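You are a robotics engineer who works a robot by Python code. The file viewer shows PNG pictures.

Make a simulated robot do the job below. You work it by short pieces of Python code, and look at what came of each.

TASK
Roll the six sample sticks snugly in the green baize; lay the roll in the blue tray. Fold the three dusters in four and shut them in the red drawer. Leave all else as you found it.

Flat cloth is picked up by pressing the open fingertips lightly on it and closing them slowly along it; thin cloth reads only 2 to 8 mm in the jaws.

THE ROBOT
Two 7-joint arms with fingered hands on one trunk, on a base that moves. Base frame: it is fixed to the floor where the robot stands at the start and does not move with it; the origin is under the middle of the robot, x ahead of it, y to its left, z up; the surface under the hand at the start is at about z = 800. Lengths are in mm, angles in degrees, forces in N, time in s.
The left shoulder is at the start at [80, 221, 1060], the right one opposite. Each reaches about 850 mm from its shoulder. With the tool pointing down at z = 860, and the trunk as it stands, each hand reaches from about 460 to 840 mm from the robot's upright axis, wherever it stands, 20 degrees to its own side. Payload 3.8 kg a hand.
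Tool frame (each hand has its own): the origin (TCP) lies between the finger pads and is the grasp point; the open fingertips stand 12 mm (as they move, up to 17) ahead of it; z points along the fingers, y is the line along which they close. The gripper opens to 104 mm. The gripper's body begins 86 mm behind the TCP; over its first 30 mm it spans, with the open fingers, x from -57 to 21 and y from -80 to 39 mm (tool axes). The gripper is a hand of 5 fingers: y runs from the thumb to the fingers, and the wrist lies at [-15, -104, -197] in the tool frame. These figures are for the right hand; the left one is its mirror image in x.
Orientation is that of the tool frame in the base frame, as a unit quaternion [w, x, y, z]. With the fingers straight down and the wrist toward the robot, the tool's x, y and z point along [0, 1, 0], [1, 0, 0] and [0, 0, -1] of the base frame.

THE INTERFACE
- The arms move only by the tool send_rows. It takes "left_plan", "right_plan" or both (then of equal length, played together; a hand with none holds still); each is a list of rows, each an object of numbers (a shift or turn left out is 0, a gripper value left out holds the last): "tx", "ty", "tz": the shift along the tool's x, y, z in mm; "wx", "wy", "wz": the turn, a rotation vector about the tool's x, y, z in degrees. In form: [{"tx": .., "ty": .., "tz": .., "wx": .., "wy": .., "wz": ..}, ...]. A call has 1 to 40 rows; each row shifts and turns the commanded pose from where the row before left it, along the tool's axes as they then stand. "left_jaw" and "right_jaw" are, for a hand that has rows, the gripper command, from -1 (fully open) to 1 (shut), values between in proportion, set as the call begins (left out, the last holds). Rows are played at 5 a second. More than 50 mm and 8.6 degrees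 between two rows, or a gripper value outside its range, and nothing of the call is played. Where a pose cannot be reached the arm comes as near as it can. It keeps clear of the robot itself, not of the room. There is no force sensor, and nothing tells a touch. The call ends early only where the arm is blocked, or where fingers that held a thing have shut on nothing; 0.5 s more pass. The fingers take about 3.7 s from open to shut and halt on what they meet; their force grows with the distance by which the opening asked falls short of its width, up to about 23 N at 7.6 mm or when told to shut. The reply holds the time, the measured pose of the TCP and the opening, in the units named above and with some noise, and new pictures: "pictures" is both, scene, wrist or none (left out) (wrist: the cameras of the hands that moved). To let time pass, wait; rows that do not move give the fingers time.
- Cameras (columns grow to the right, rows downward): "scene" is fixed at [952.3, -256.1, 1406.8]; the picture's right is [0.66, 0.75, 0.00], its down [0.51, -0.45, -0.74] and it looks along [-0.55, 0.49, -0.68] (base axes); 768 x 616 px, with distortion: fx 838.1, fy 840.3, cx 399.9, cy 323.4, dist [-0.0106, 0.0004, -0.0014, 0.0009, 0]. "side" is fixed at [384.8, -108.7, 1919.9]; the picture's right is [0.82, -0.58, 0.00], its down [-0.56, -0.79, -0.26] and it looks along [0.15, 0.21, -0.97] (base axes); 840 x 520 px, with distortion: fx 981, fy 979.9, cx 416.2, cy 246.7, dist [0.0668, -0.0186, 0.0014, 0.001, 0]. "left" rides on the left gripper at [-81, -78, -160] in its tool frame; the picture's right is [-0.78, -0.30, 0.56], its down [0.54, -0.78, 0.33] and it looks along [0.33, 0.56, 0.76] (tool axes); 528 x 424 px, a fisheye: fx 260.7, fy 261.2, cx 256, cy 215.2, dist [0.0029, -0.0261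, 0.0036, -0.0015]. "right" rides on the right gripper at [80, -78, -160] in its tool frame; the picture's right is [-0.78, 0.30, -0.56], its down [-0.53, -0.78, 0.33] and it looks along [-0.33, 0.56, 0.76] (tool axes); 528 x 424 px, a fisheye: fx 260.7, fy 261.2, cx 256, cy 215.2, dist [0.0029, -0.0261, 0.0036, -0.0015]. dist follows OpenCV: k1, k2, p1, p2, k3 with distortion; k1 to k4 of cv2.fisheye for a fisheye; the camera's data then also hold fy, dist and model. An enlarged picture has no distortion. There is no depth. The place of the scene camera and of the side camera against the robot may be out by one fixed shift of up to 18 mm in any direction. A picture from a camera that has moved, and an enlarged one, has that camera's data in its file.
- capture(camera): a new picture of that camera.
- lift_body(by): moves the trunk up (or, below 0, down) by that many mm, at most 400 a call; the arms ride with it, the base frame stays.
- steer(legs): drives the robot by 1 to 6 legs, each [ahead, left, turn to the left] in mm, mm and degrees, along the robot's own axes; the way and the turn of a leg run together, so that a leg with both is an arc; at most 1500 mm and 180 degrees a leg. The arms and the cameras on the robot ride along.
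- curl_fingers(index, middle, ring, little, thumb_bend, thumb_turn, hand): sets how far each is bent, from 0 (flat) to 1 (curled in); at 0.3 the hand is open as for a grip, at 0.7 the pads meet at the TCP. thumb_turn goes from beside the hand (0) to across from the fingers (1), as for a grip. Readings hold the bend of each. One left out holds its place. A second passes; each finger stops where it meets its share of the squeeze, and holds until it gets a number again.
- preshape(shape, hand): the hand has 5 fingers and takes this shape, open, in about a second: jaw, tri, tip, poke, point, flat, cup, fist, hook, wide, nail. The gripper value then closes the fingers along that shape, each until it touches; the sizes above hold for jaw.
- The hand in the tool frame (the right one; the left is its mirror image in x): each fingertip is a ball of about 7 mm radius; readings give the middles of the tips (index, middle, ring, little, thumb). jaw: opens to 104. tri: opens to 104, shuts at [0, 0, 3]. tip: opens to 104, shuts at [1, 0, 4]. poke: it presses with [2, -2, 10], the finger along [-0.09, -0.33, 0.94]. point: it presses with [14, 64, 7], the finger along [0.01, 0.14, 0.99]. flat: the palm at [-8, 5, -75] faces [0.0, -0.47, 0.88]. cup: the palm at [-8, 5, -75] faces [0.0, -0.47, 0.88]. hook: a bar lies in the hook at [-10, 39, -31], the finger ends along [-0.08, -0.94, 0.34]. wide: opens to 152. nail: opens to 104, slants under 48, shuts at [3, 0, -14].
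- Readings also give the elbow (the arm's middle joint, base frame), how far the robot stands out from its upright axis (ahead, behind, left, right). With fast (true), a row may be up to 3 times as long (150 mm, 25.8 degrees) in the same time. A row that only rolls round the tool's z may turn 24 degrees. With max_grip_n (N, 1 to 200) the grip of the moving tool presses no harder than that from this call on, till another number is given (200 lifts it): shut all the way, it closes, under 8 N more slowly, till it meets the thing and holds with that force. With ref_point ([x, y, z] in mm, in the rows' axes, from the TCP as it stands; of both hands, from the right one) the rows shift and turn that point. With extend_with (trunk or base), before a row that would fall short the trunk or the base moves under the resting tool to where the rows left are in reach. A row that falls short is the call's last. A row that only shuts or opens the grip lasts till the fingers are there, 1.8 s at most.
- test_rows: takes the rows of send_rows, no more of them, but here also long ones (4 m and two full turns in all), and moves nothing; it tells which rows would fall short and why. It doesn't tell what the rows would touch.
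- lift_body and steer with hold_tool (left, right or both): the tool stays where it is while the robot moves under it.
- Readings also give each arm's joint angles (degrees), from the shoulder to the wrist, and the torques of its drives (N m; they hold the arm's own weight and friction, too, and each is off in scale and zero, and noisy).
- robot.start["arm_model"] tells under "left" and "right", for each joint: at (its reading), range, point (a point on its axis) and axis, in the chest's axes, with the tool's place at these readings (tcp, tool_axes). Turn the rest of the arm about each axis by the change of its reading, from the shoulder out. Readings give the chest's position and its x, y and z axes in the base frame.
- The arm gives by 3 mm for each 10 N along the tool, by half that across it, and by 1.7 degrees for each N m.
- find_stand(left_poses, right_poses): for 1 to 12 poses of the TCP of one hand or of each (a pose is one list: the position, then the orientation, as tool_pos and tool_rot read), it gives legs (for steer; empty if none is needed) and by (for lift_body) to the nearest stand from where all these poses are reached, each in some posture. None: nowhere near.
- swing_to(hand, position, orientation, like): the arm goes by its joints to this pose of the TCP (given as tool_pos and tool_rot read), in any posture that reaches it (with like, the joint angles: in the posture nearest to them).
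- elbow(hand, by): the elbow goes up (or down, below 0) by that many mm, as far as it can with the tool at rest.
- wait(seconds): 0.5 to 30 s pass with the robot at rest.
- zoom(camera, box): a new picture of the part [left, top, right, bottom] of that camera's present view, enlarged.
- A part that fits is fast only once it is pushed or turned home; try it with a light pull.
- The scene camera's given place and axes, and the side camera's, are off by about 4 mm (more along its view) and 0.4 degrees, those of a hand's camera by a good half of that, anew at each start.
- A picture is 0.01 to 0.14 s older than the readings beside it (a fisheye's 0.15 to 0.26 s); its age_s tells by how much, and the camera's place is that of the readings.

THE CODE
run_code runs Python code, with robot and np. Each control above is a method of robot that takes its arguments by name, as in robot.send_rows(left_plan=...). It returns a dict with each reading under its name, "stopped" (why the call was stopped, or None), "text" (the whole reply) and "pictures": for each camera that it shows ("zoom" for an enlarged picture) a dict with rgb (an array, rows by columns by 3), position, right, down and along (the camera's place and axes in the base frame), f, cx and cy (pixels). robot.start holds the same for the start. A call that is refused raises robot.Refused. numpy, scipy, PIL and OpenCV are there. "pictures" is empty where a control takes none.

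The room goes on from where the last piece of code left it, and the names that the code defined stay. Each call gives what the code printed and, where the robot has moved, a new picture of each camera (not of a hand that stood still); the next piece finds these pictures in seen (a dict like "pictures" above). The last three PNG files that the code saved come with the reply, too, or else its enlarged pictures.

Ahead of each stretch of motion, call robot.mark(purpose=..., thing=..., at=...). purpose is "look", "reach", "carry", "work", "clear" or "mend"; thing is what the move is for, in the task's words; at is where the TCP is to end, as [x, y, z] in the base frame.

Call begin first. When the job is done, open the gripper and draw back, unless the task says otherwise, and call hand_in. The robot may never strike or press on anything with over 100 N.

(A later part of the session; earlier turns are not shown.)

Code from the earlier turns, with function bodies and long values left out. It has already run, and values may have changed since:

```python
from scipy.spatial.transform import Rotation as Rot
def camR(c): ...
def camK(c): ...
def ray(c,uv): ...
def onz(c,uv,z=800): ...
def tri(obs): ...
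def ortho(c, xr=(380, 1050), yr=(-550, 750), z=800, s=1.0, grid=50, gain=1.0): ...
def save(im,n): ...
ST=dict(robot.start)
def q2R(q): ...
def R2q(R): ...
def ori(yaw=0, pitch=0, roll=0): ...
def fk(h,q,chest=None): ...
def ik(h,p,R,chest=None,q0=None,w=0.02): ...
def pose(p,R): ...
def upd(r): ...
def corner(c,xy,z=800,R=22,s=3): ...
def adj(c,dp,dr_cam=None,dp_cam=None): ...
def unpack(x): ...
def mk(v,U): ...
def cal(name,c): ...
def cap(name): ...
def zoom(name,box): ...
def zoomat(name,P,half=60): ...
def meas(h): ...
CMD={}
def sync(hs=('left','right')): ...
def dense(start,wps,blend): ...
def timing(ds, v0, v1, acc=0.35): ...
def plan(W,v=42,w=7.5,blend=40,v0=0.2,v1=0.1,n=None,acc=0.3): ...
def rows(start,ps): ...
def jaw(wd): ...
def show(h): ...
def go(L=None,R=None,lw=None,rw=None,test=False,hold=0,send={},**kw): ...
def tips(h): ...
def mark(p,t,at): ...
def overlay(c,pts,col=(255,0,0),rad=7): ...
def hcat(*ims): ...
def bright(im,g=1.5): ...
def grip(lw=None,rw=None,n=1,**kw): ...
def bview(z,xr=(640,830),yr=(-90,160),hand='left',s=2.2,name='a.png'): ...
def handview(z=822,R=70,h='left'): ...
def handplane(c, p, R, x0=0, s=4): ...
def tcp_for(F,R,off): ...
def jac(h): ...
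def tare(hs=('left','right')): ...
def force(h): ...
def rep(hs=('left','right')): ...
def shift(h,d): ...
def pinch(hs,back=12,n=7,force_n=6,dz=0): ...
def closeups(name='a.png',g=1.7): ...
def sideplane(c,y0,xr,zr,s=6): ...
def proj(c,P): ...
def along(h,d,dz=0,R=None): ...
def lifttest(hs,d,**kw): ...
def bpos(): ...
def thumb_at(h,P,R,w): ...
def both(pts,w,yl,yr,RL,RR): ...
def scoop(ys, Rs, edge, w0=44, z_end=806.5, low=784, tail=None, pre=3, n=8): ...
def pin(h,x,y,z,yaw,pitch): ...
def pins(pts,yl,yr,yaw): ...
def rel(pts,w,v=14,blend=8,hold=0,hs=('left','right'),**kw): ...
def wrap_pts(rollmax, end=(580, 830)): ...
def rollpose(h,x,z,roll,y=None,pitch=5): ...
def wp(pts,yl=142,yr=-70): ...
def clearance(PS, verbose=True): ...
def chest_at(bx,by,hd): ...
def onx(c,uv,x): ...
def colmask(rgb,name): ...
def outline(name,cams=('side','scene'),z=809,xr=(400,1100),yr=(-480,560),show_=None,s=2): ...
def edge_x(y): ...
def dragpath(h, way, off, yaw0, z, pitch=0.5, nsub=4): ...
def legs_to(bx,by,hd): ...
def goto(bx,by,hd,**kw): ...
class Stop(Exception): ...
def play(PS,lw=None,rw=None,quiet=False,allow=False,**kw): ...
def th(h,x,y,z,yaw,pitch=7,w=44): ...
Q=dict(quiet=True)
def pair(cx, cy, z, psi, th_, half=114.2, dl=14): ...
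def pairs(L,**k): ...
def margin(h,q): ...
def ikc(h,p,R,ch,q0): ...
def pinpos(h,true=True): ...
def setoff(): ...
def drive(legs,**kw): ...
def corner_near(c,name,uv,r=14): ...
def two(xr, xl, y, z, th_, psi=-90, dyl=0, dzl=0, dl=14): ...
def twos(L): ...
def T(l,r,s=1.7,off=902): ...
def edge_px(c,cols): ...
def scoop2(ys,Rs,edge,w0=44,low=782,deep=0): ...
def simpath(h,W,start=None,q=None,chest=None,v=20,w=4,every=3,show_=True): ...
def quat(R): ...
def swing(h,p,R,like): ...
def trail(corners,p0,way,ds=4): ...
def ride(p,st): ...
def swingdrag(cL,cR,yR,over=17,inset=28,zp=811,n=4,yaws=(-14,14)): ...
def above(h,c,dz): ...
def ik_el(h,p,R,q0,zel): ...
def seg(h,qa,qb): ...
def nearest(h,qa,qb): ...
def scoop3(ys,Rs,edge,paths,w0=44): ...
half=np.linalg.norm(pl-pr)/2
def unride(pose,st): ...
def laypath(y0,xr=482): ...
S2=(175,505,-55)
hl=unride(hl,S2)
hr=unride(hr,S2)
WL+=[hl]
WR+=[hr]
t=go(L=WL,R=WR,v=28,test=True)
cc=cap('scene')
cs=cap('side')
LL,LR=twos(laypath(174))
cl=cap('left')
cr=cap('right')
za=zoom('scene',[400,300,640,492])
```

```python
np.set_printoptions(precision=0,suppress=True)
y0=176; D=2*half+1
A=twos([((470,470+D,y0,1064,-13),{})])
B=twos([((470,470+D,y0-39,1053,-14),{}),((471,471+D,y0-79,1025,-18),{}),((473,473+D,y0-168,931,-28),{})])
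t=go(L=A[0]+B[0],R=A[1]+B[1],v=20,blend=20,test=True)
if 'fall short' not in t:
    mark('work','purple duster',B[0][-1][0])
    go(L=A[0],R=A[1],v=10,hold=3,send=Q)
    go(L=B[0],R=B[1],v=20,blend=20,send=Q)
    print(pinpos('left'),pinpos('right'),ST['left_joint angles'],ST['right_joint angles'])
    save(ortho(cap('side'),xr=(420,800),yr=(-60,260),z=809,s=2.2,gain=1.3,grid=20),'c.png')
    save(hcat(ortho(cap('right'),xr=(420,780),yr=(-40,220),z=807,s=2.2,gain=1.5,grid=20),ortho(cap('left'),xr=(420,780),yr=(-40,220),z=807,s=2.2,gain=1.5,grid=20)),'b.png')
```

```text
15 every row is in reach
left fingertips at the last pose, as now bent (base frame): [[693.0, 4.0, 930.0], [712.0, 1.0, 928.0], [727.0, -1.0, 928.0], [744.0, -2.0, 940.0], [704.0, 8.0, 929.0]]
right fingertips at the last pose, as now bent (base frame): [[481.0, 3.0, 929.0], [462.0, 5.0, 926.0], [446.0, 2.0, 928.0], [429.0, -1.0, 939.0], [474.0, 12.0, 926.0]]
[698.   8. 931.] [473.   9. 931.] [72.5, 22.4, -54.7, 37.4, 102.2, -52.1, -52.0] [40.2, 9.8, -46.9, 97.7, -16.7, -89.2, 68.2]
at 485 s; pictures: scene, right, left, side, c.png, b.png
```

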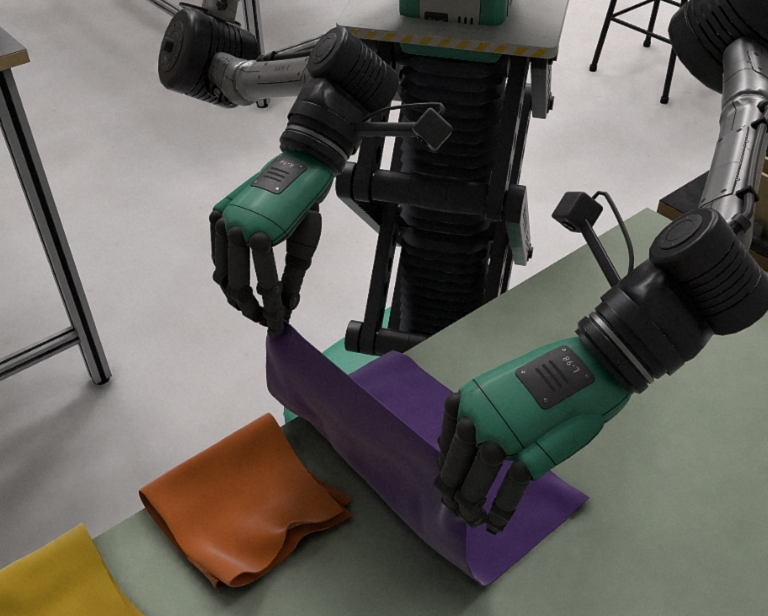

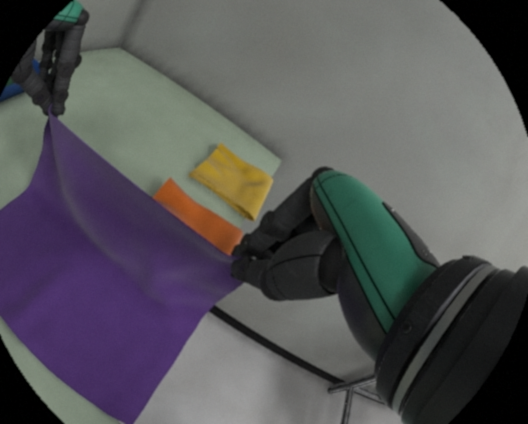

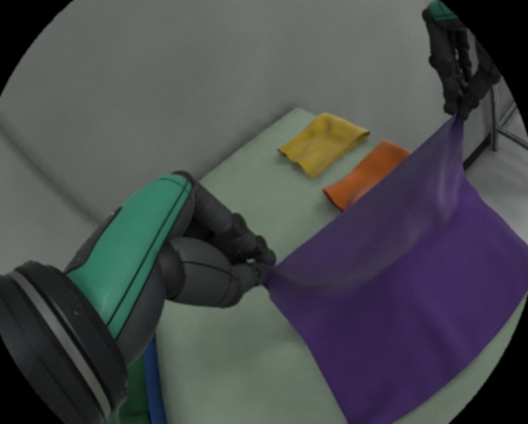

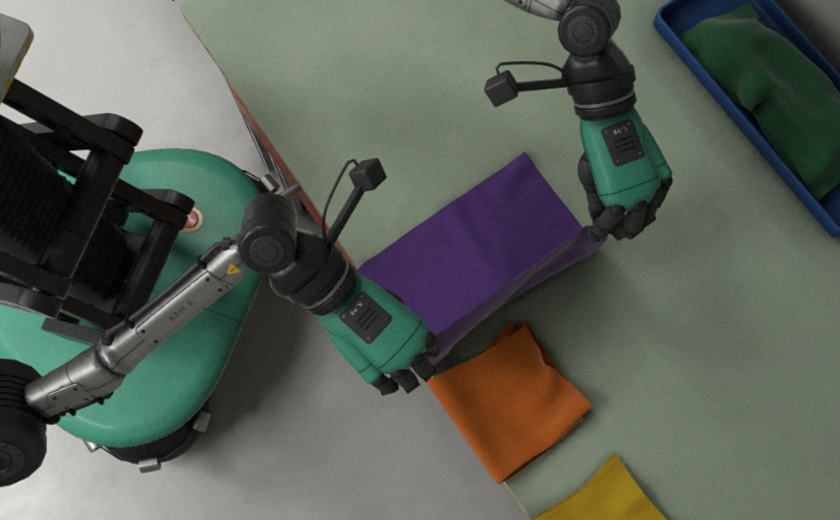

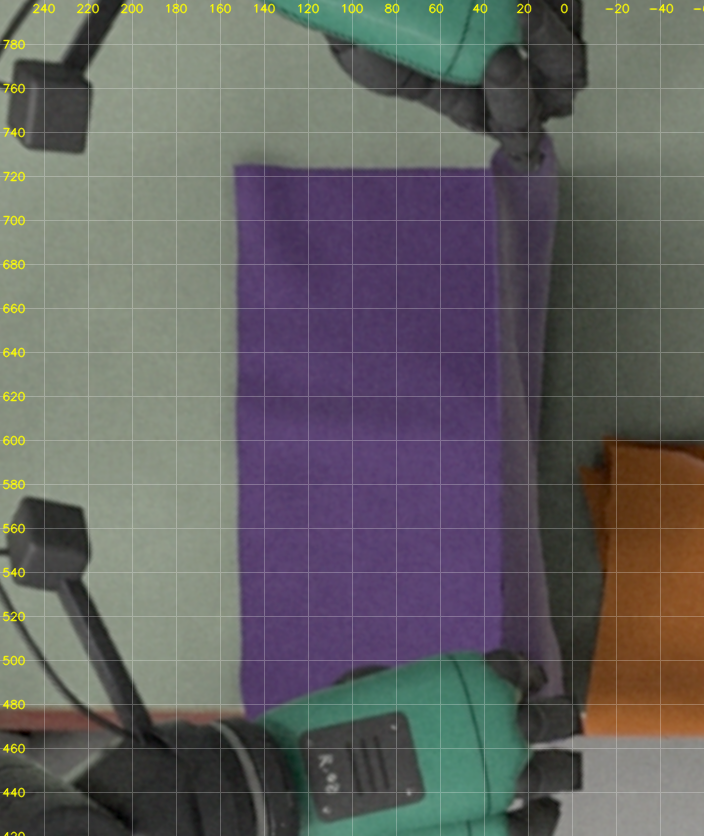

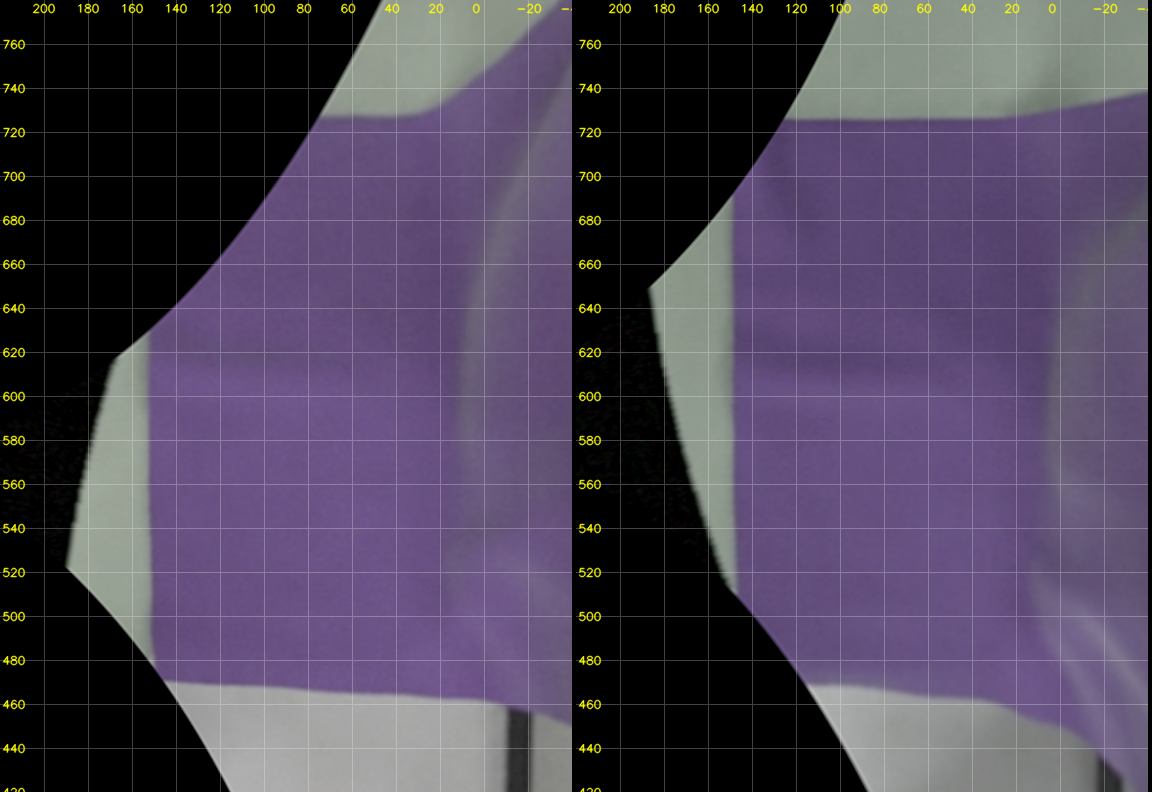

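```python
B=twos([((475,475+D,48,906,-22),{}),((477,477+D,103,858,-12),{}),((478,478+D,131,831,-8),{})])
t=go(L=B[0],R=B[1],v=20,blend=20,test=True); clearance(plan({'left':B[0],'right':B[1]}))
if 'fall short' not in t:
    mark('work','purple duster',B[0][-1][0])
    go(L=B[0],R=B[1],v=20,blend=20,send=Q)
    print(pinpos('left'),pinpos('right'),ST['left_joint angles'],ST['right_joint angles'])
    save(ortho(cap('side'),xr=(420,800),yr=(-60,260),z=812,s=2.2,gain=1.3,grid=20),'c.png')
    closeups('b.png')
    za=zoom('scene',[270,320,640,616]); save(bright(za['rgb'],1.5),'a.png')
```

```text
11 every row is in reach
left fingertips at the last pose, as now bent (base frame): [[698.0, 127.0, 831.0], [717.0, 123.0, 830.0], [732.0, 122.0, 831.0], [749.0, 125.0, 842.0], [708.0, 130.0, 829.0]]
right fingertips at the last pose, as now bent (base frame): [[486.0, 128.0, 831.0], [467.0, 129.0, 827.0], [451.0, 126.0, 830.0], [434.0, 127.0, 841.0], [480.0, 135.0, 825.0]]
{'left': array([ 80.,  69.,  46., 107.,  86.,  -7.,  52.]), 'right': array([ 79.,  84.,  45., 119.,  85.,   0.,  51.]), 'between': 154}
[703. 132. 831.] [478. 132. 831.] [33.9, 38.6, -31.6, 63.9, 125.2, -42.9, -86.7] [29.4, 4.6, -71.6, 88.5, -49.6, -91.9, 90.5]
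at 488 s; pictures: scene, right, left, side, c.png, b.png, a.png
```

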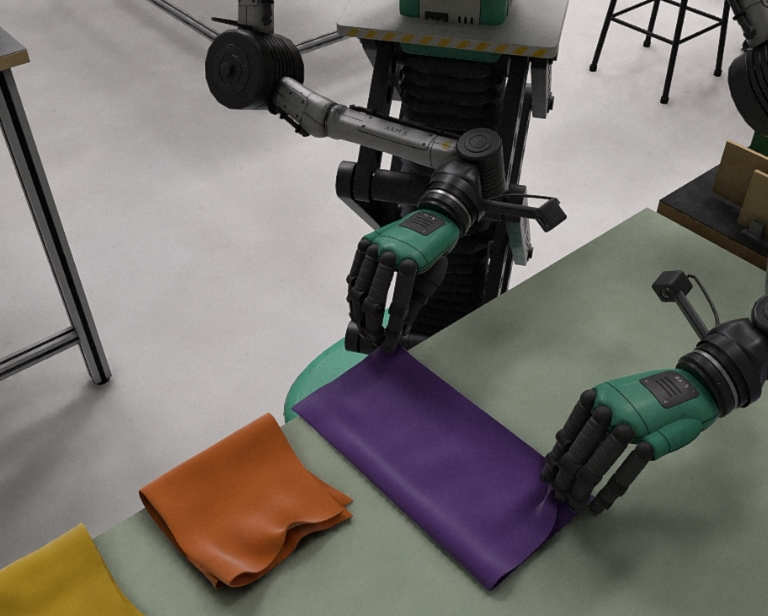

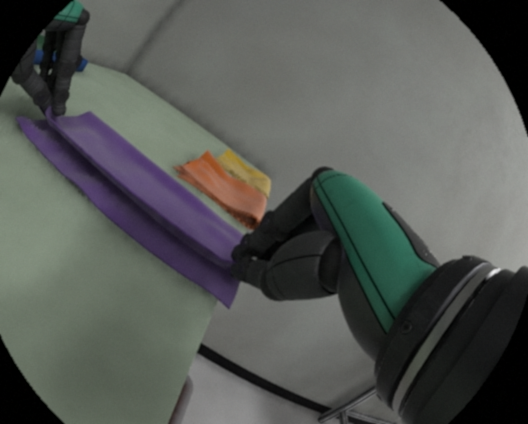

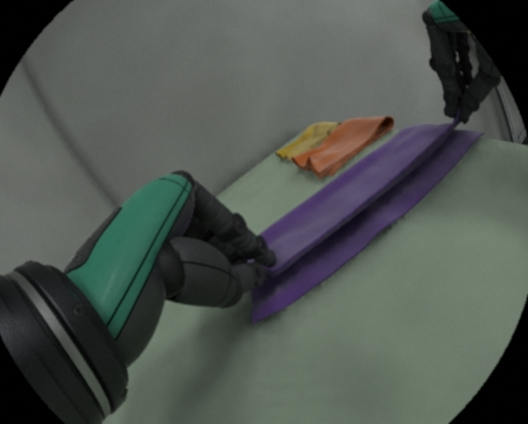

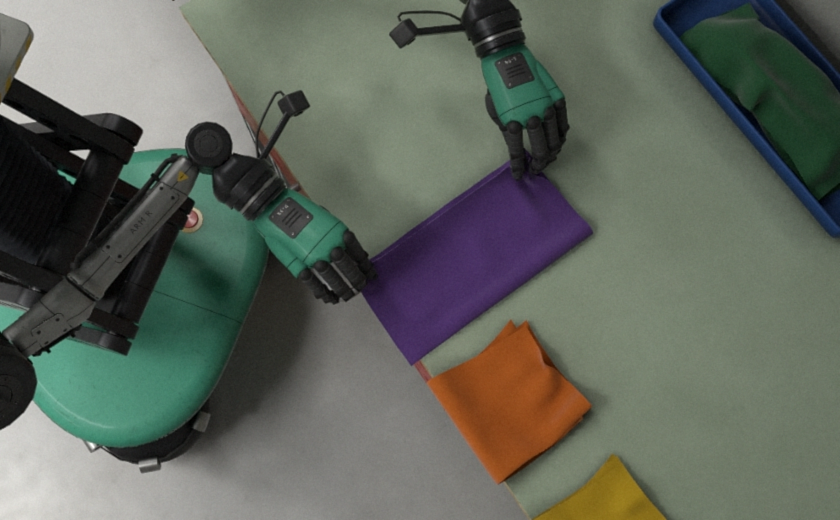

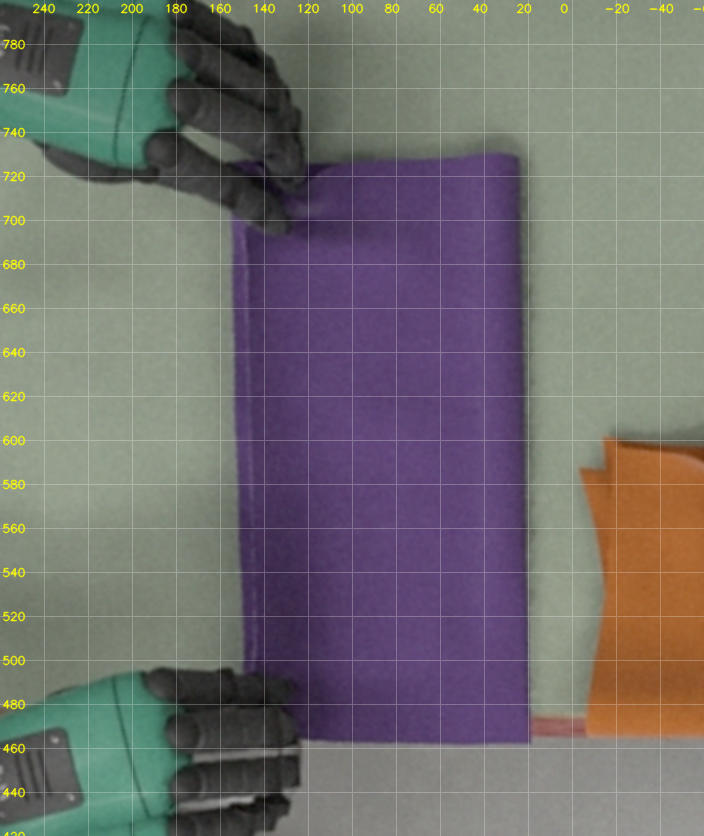

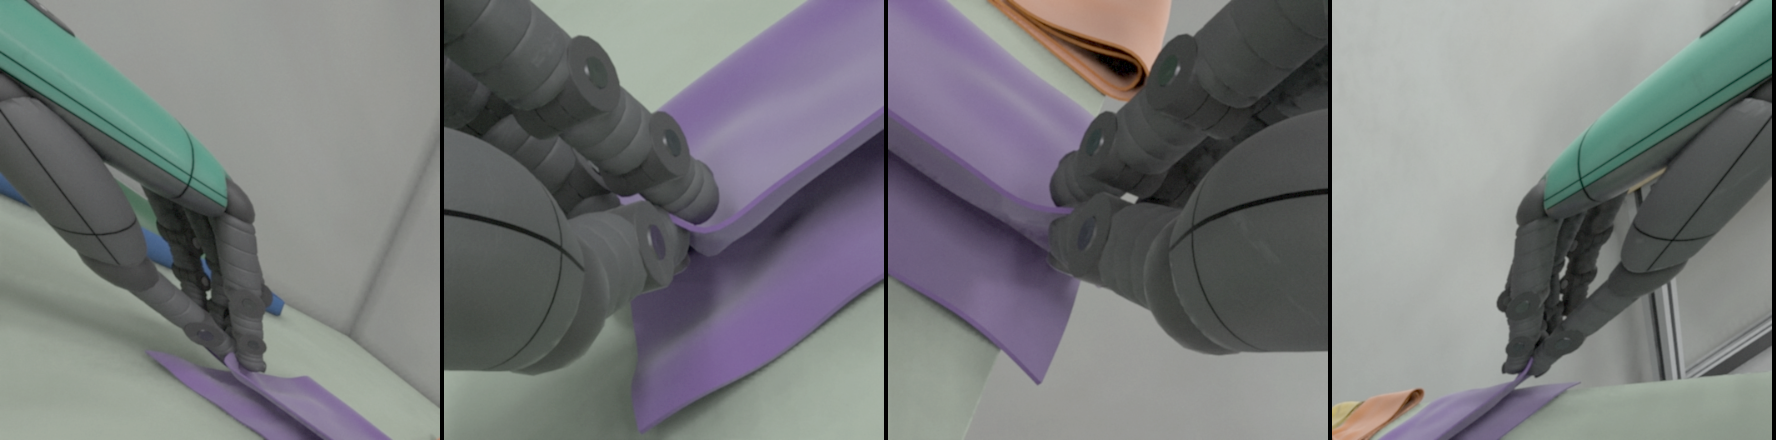

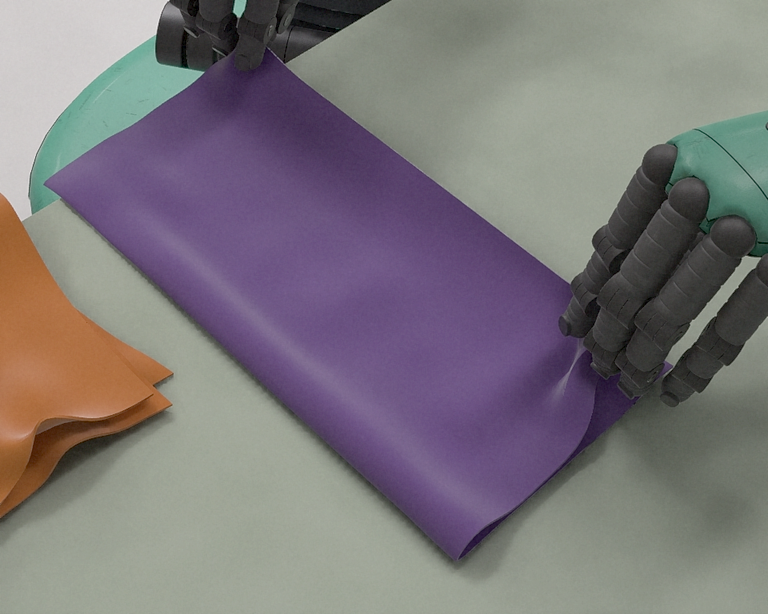

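```python
rel=[(0,2,1),(0,7,3),(0,24,9),(0,48,19),(0,60,38),(0,64,58)]
PS={h:[(CMD[h][0]+np.array(d,float),CMD[h][1]) for d in rel] for h in('left','right')}
t=robot.test_rows(**{h+'_plan':rows(CMD[h],PS[h]) for h in PS})['text']; print(t[:60])
if 'fall short' not in t:
    mark('clear','purple duster',PS['left'][-1][0])
    play(PS,44,44,quiet=True)
    print(ST['left_width'],ST['right_width'],ST['left_joint angles'],ST['right_joint angles'])
    save(ortho(cap('side'),xr=(420,800),yr=(-60,260),z=812,s=2.2,gain=1.3,grid=20),'c.png')
    za=zoom('scene',[270,320,640,616]); save(bright(za['rgb'],1.5),'a.png')
    save(hcat(bright(zoomat('left',(715,140,812),50)['rgb']),bright(zoomat('right',(475,140,812),50)['rgb'])),'b.png')
```

```text
every row is in reach
left fingertips at the last pose, as n
43.5 43.2 [23.2, 54.6, -26.4, 84.3, 130.1, -39.3, -79.1] [27.6, -0.4, -74.3, 97.2, -53.8, -102.0, 81.8]
at 490 s; pictures: scene, right, left, side, c.png, a.png, b.png
```

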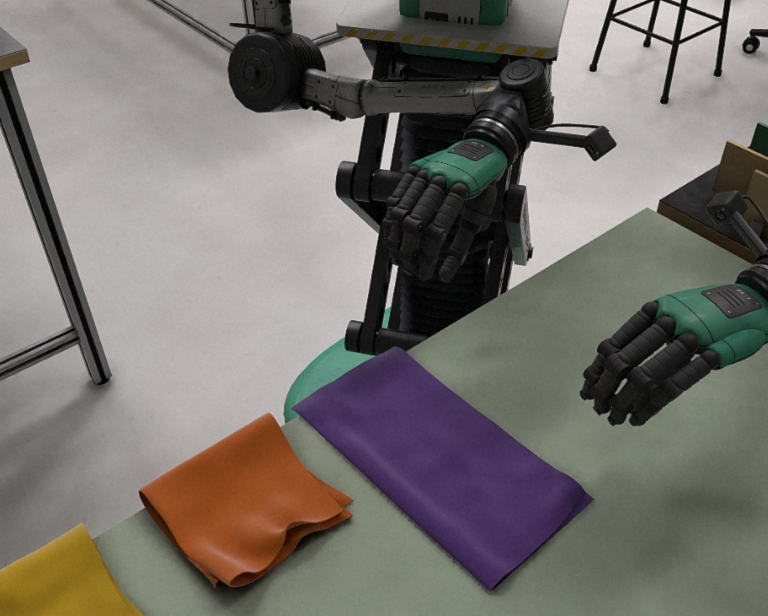

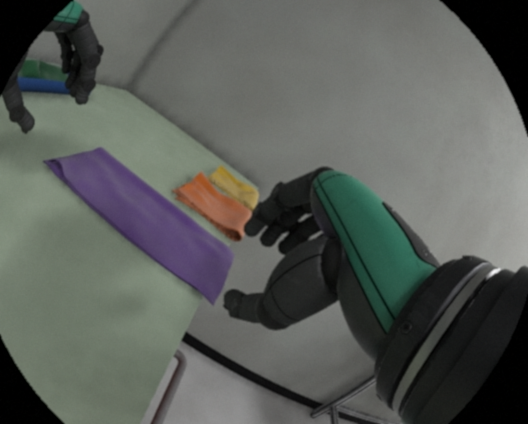

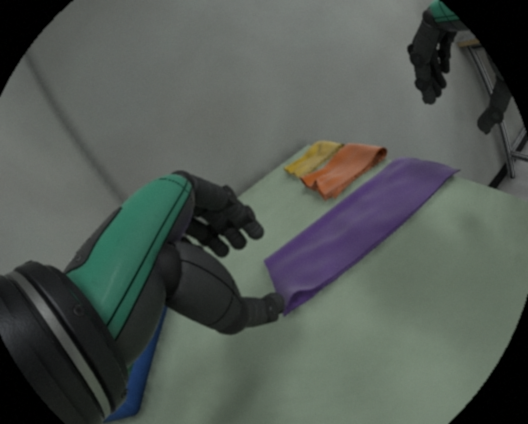

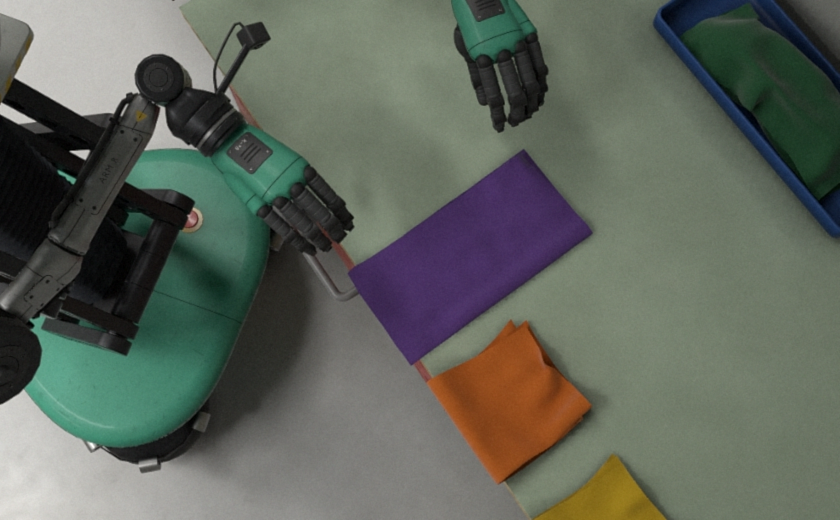

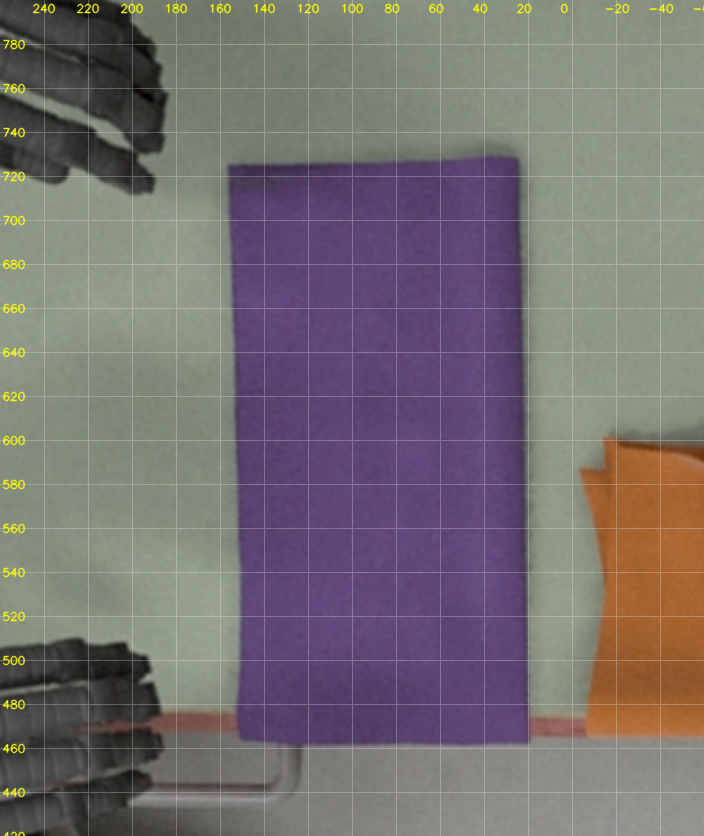

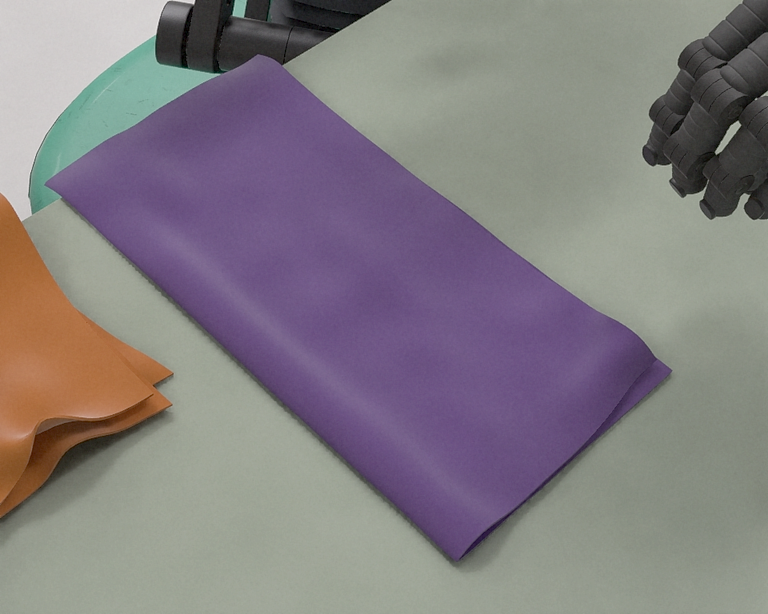

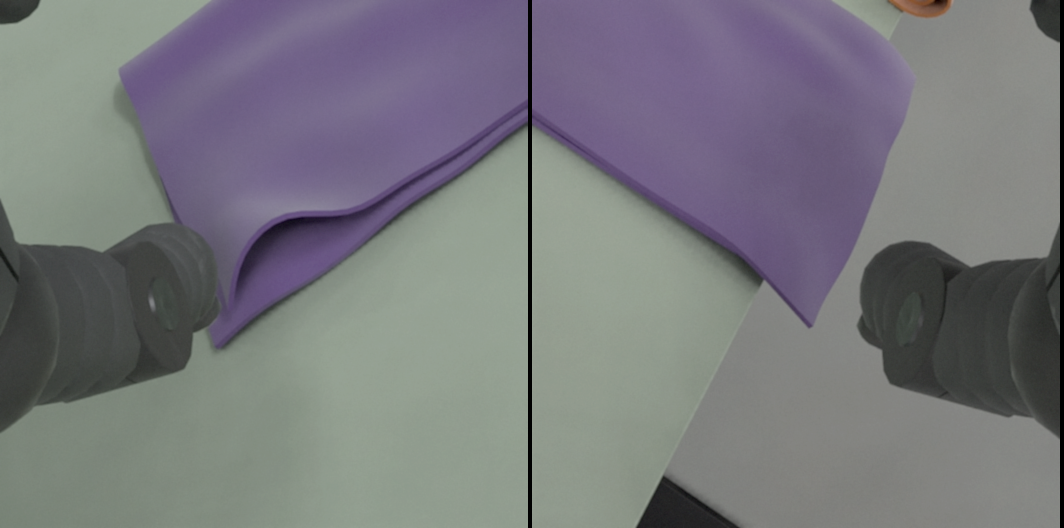

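```python
zs=zoom('side',[0,60,300,400]); zc=zoom('scene',[300,0,620,380])
save(bright(zs['rgb'],1.9),'a.png'); save(bright(zc['rgb'],1.9),'b.png'); print(zs['rgb'].shape,zc['rgb'].shape)
```

```text
(519, 840, 3) (614, 768, 3)
at 490 s; pictures: a.png, b.png
```

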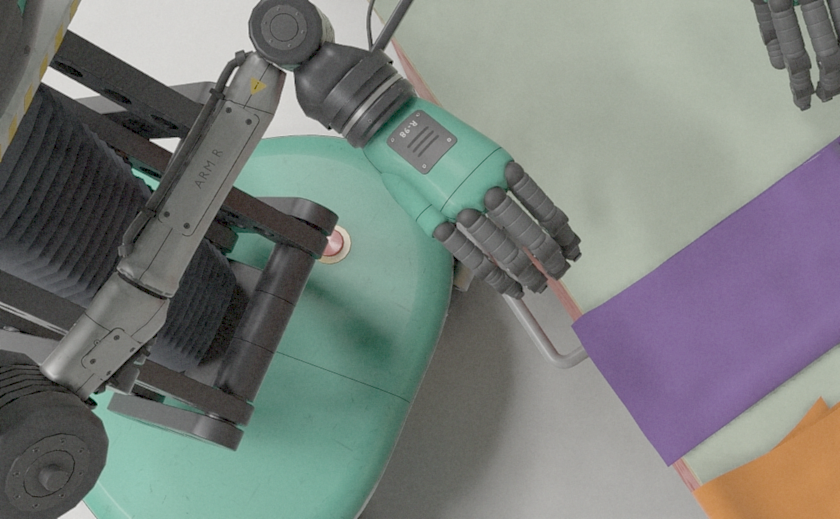

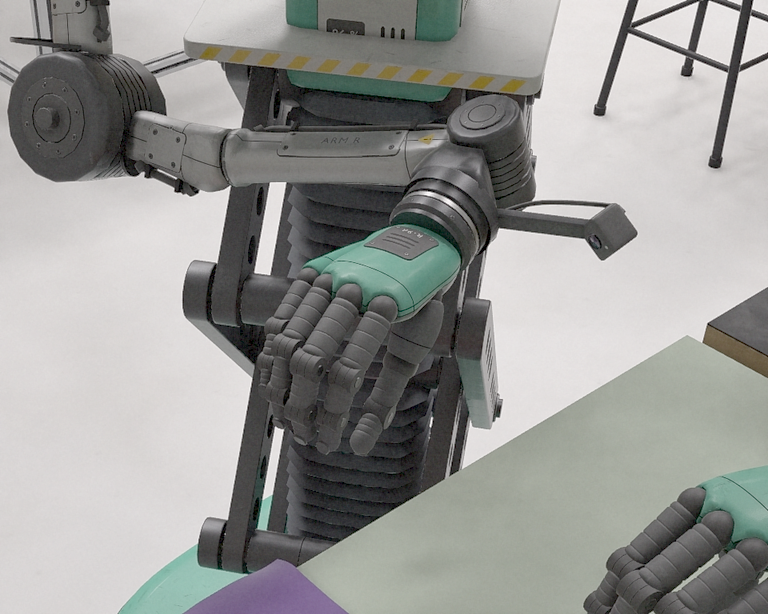

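```python
b=ST['robot x, y, heading']; Rb=Rot.from_euler('z',b[2],degrees=True); tob=lambda P: Rb.inv().apply(np.array(P)-[b[0],b[1],0])
P,e=tri([(zs,(222,442)),(zc,(200,545))]); print('lower knee',tob(P),e)
lat=tob(P)[1]
for nm,px in(('upper knee',(186,292)),('plate corner',(187,48))):
    d=Rb.inv().apply(ray(zc,px)[0]); o=tob(zc['position']); 
    for L_ in (lat,lat-15): print(nm,o+d*((L_-o[1])/d[1]))
S3=(0,20,0); ch=chest_at(*S3); Rz=Rot.from_euler('z',S3[2]-b[2],degrees=True)
st={h:(ride(CMD[h][0],S3),Rz*CMD[h][1]) for h in CMD}; print({h:st[h][0] for h in st})
ye=86
W=[th('right',425,ye,840,0,36),th('right',433,ye,786,0,45),th('right',470,ye,806,0,45,0),pin('right',468,ye,850,0,40),pin('right',446,ye,898,0,28),pin('right',422,ye,933,0,15),pin('right',465,ye,924,0,0),pin('right',518,ye,904,0,-15),pin('right',555,ye,866,0,-27),pin('right',570,ye,834,0,-30),pin('right',620,ye,864,0,-20),pin('right',590,ye,900,0,0)]
print(simpath('right',W,start=st['right'],chest=ch,every=6))
for pit in (45,60):
    W=[pin('left',400,285,850,-10,45),pin('left',400,285,740,0,pit),pin('left',449,285,697,0,pit),pin('left',200,285,697,0,pit)]
    print(pit,simpath('left',W,start=st['left'],chest=ch,every=6))
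```

```text
lower knee [ 132. -127.  485.] [0.7, 0.7]
upper knee [ 135. -127.  782.]
upper knee [  90. -142.  752.]
plate corner [ 100. -127.  981.]
plate corner [  54. -142.  960.]
{'left': array([561., 274., 890.]), 'right': array([428.,  88., 889.])}
0 [429.  88. 887.] [  28.    1.  -74.   98.  -53. -101.   82.] 0.0 [ 155. -178.  936.]
6 [448.  84. 847.] [ 30.  15. -77. 103. -46. -79.  83.] 0.0 [ 161. -249.  942.]
12 [458.  84. 868.] [ 32.  15. -75. 106. -41. -81.  78.] 0.0 [ 172. -248.  947.]
18 [430.  84. 932.] [  35.    7.  -60.  115.  -13. -100.   57.] 0.0 [ 195. -211.  956.]
24 [506.  84. 910.] [  46.   -4.  -44.   85.    8. -100.   45.] 0.0 [ 242. -160.  999.]
30 [578.  84. 839.] [ 76. -21. -49.  12.  36. -74.  31.] 2.3 [ 291.  -77. 1134.]
36 [600.  84. 889.] [ 65.  -1. -61.  61.  26. -79.  52.] 0.0 [ 295. -172. 1071.]
39 [590.  84. 901.] [ 63.   3. -63.  72.  20. -80.  57.] 0.0 [ 290. -193. 1058.]
(array([ 63.,   3., -63.,  72.,  20., -80.,  57.]), 3.880311467379696, np.float64(-1.0517154500201862))
0 [555. 275. 889.] [ 21.  55. -25.  86. 131. -37. -80.] 0.0 [ 109.  473. 1039.]
6 [467. 279. 868.] [-22.  52.  -0. 114. 133.  -7. -88.] 0.0 [ -20.  471. 1029.]
12 [399. 281. 817.] [ -36.   13.    9.  120.  121.   -8. -107.] 0.0 [-129.  309.  968.]
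18 [431. 281. 713.] [ -20.   -9.   17.   95.  123.  -23. -129.] 0.0 [-61. 202. 927.]
24 [347. 281. 698.] [ -30.  -15.   22.   98.  127.  -33. -135.] 0.0 [-107.  175.  953.]
30 [230. 281. 698.] [ -44.  -21.   26.  101.  133.  -48. -140.] 0.0 [-158.  149. 1001.]
33 [199. 281. 698.] [ -48.  -21.   27.  100.  136.  -51. -142.] 0.0 [-170.  148. 1013.]
45 (array([ -48.,  -21.,   27.,  100.,  136.,  -51., -142.]), 0.004969149590472094, np.float64(2.0000000000000036))
0 [555. 275. 889.] [ 21.  55. -25.  86. 131. -37. -80.] 0.0 [ 109.  473. 1039.]
6 [467. 279. 868.] [-22.  52.  -0. 114. 133.  -7. -88.] 0.0 [ -20.  471. 1029.]
12 [399. 281. 817.] [ -34.    3.   13.  116.  125.  -19. -117.] 0.0 [-126.  262.  958.]
18 [430. 281. 713.] [ -13.  -14.   26.   80.  137.  -47. -149.] 0.0 [-28. 181. 922.]
24 [346. 281. 697.] [ -23.  -17.   29.   82.  140.  -56. -150.] 0.0 [-73. 171. 938.]
30 [230. 281. 697.] [ -36.  -19.   31.   84.  143.  -68. -151.] 0.0 [-128.  158.  972.]
33 [198. 281. 697.] [ -38.  -20.   32.   83.  144.  -72. -151.] 0.0 [-139.  157.  981.]
60 (array([ -38.,  -20.,   32.,   83.,  144.,  -72., -151.]), 0.009010469904414849, np.float64(3.410748260388143))
at 490 s; pictures: none, as the robot has not moved
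```

```python
S3=(55,45,0)
def untest(S,L=None,R=None,**k):
    L=None if L is None else [unride(p,S) for p in L]; R=None if R is None else [unride(p,S) for p in R]
    W={h:x for h,x in(('left',L),('right',R)) if x is not None}; PS=plan(W,**k)
    t=robot.test_rows(**{h+'_plan':rows(CMD[h],PS[h][:40]) for h in PS})['text']; print(len(next(iter(PS.values()))),t.split('\n')[0][:400])
    for h in W: print('  sim',h,simpath(h,W[h],show_=False))
ye=86
F2=[th('right',427,ye,830,0,40),th('right',435,ye,786,0,45),th('right',470,ye,806,0,45,0),pin('right',468,ye,850,0,40),pin('right',446,ye,898,0,28),pin('right',422,ye,933,0,15),pin('right',465,ye,924,0,0),pin('right',518,ye,904,0,-15),pin('right',555,ye,866,0,-27),pin('right',570,ye,834,0,-30),pin('right',620,ye,864,0,-20),pin('right',590,ye,900,0,0)]
untest(S3,R=F2,blend=10)
for yaw,pit in ((0,45),(0,60),(-10,45),(-10,60),(0,35)):
    W=[pin('left',410,290,870,-15,40),pin('left',405,290,745,yaw,pit),pin('left',449,290,697,yaw,pit),pin('left',215,290,697,yaw,pit)]
    print(yaw,pit); untest(S3,L=W,blend=10)
```

```text
22 every row is in reach
  sim right (array([ 43.,   2., -46.,  91.,   2., -90.,  46.]), 0.0024340130355410827, np.float64(8.487924388189839))
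0 45
18 every row is in reach
  sim left (array([ -54.,  -21.,   23.,   99.,  142.,  -55., -149.]), 0.007939719016694935, np.float64(2.0000000000000036))
0 60
18 every row is in reach
  sim left (array([ -43.,  -21.,   31.,   82.,  146.,  -76., -154.]), 0.011539962182448075, np.float64(2.0000000000000036))
-10 45
18 every row is in reach
  sim left (array([ -53.,  -15.,   25.,   98.,  136.,  -59., -143.]), 0.0070424863034353824, np.float64(8.146971616282729))
-10 60
18 every row is in reach
  sim left (array([ -43.,  -13.,   28.,   81.,  145.,  -78., -151.]), 0.010147442907638407, np.float64(9.85429076993637))
0 35
18 every row is in reach
  sim left (array([ -59.,  -21.,   20.,  109.,  133.,  -41., -141.]), 0.008100757116307053, np.float64(2.0000000000000036))
at 490 s; pictures: scene, side
```

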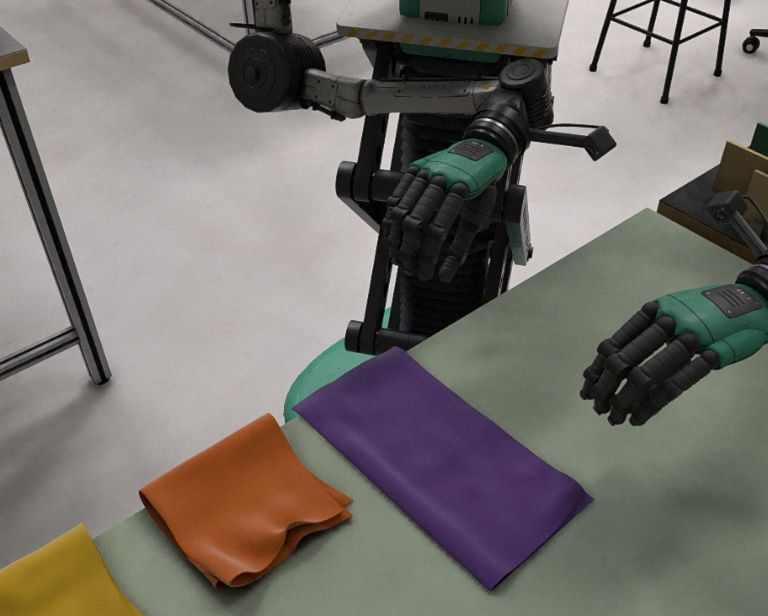

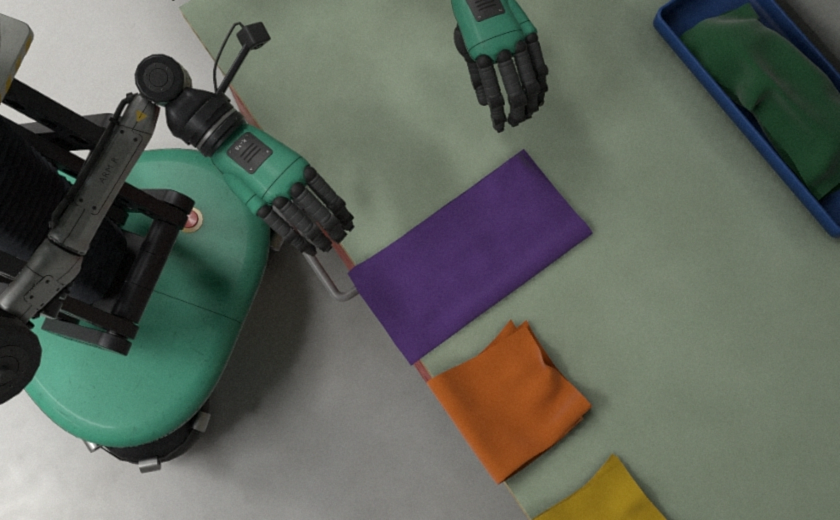

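```python
mark('reach','purple duster',ride(CMD['right'][0],S3))
r=goto(*S3); sync()
print(ST['robot x, y, heading'],CMD['left'][0],CMD['right'][0])
save(ortho(cap('side'),xr=(420,800),yr=(-60,260),z=812,s=2.2,gain=1.3,grid=20),'c.png')
```

```text
base [54.4, 41.2, 0.7] chest [48.0, 39.7, 1205.6] [610.0, 390.0, 520.0, 340.0] [('left', array([608., 304., 890.])), ('right', array([479., 116., 889.]))]
[54.4, 41.2, 0.7] [608. 304. 890.] [479. 116. 889.]
at 493 s; pictures: scene, right, left, side, c.png
```

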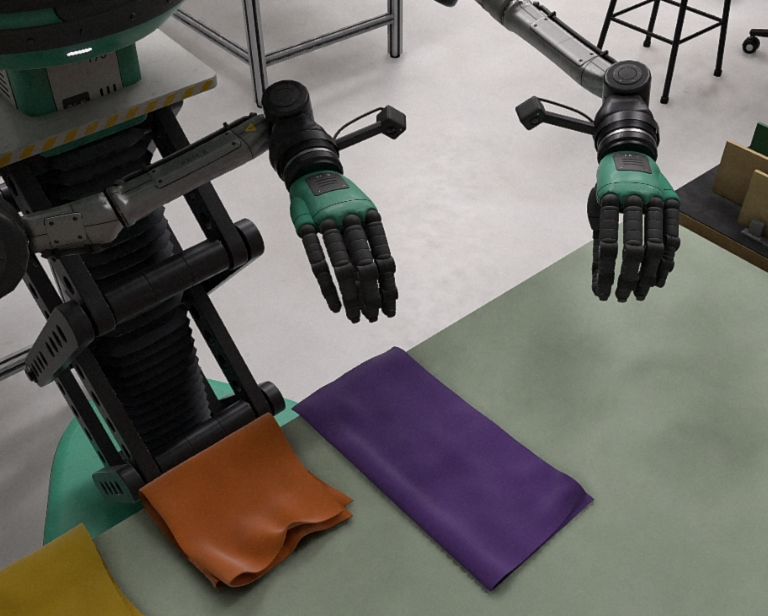

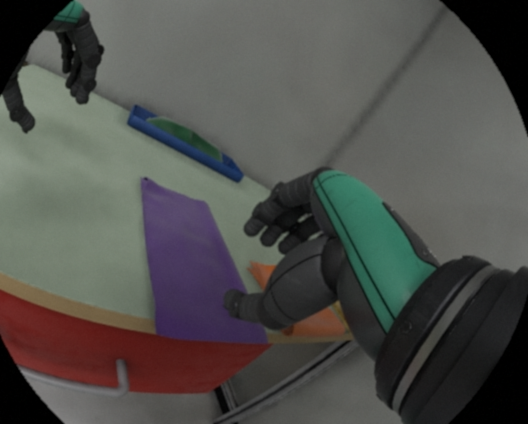

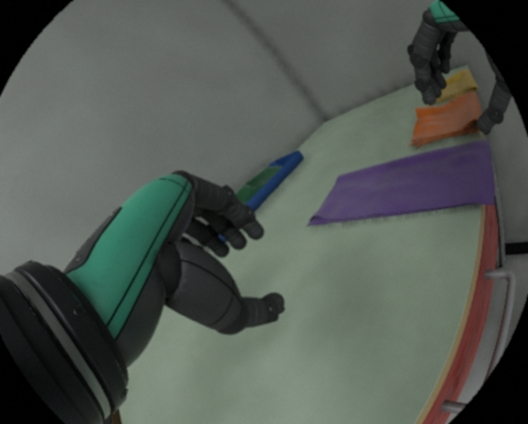

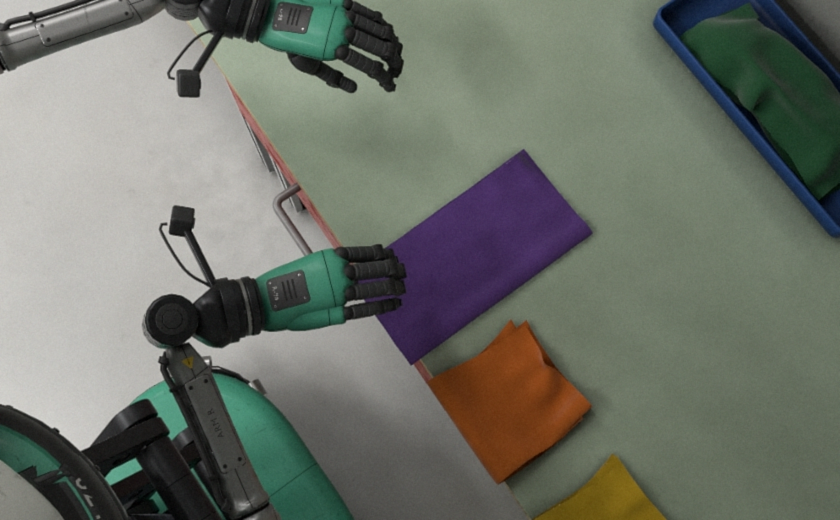

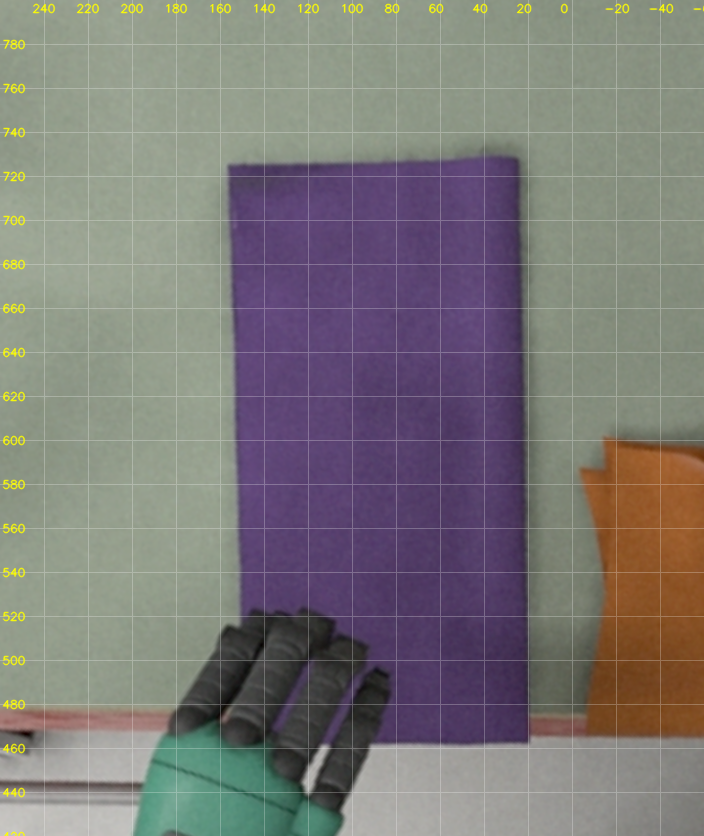

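```python
ye=86
W=[th('right',428,ye+3,835,-4,41),th('right',438,ye,785,0,45)]
print(simpath('right',W,show_=False)); t=go(R=W,blend=20,test=True)
if 'fall short' not in t:
    mark('reach','purple duster',W[-1][0])
    go(R=W,blend=20,v=32,send=Q); print(ST['right_joint angles'])
    zr=zoomat('right',(470,ye,800),75); zl2=zoomat('left',(470,ye,800),45)
    save(hcat(bright(zr['rgb'],1.7),bright(zl2['rgb'],1.7)),'a.png')
    cr=cap('right'); CR_face=cr
```

```text
(array([ 26.,  20., -86., 100., -60., -83.,  96.]), 0.0010973664308984628, np.float64(13.791587345731315))
6 every row is in reach
right fingertips at the last pose, as now bent (base frame): [[482.0, 90.0, 823.0], [482.0, 73.0, 823.0], [479.0, 56.0, 826.0], [472.0, 41.0, 836.0], [439.0, 84.0, 782.0]]
[25.7, 19.5, -85.3, 100.4, -60.5, -82.5, 96.2]
at 494 s; pictures: scene, right, side, a.png
```

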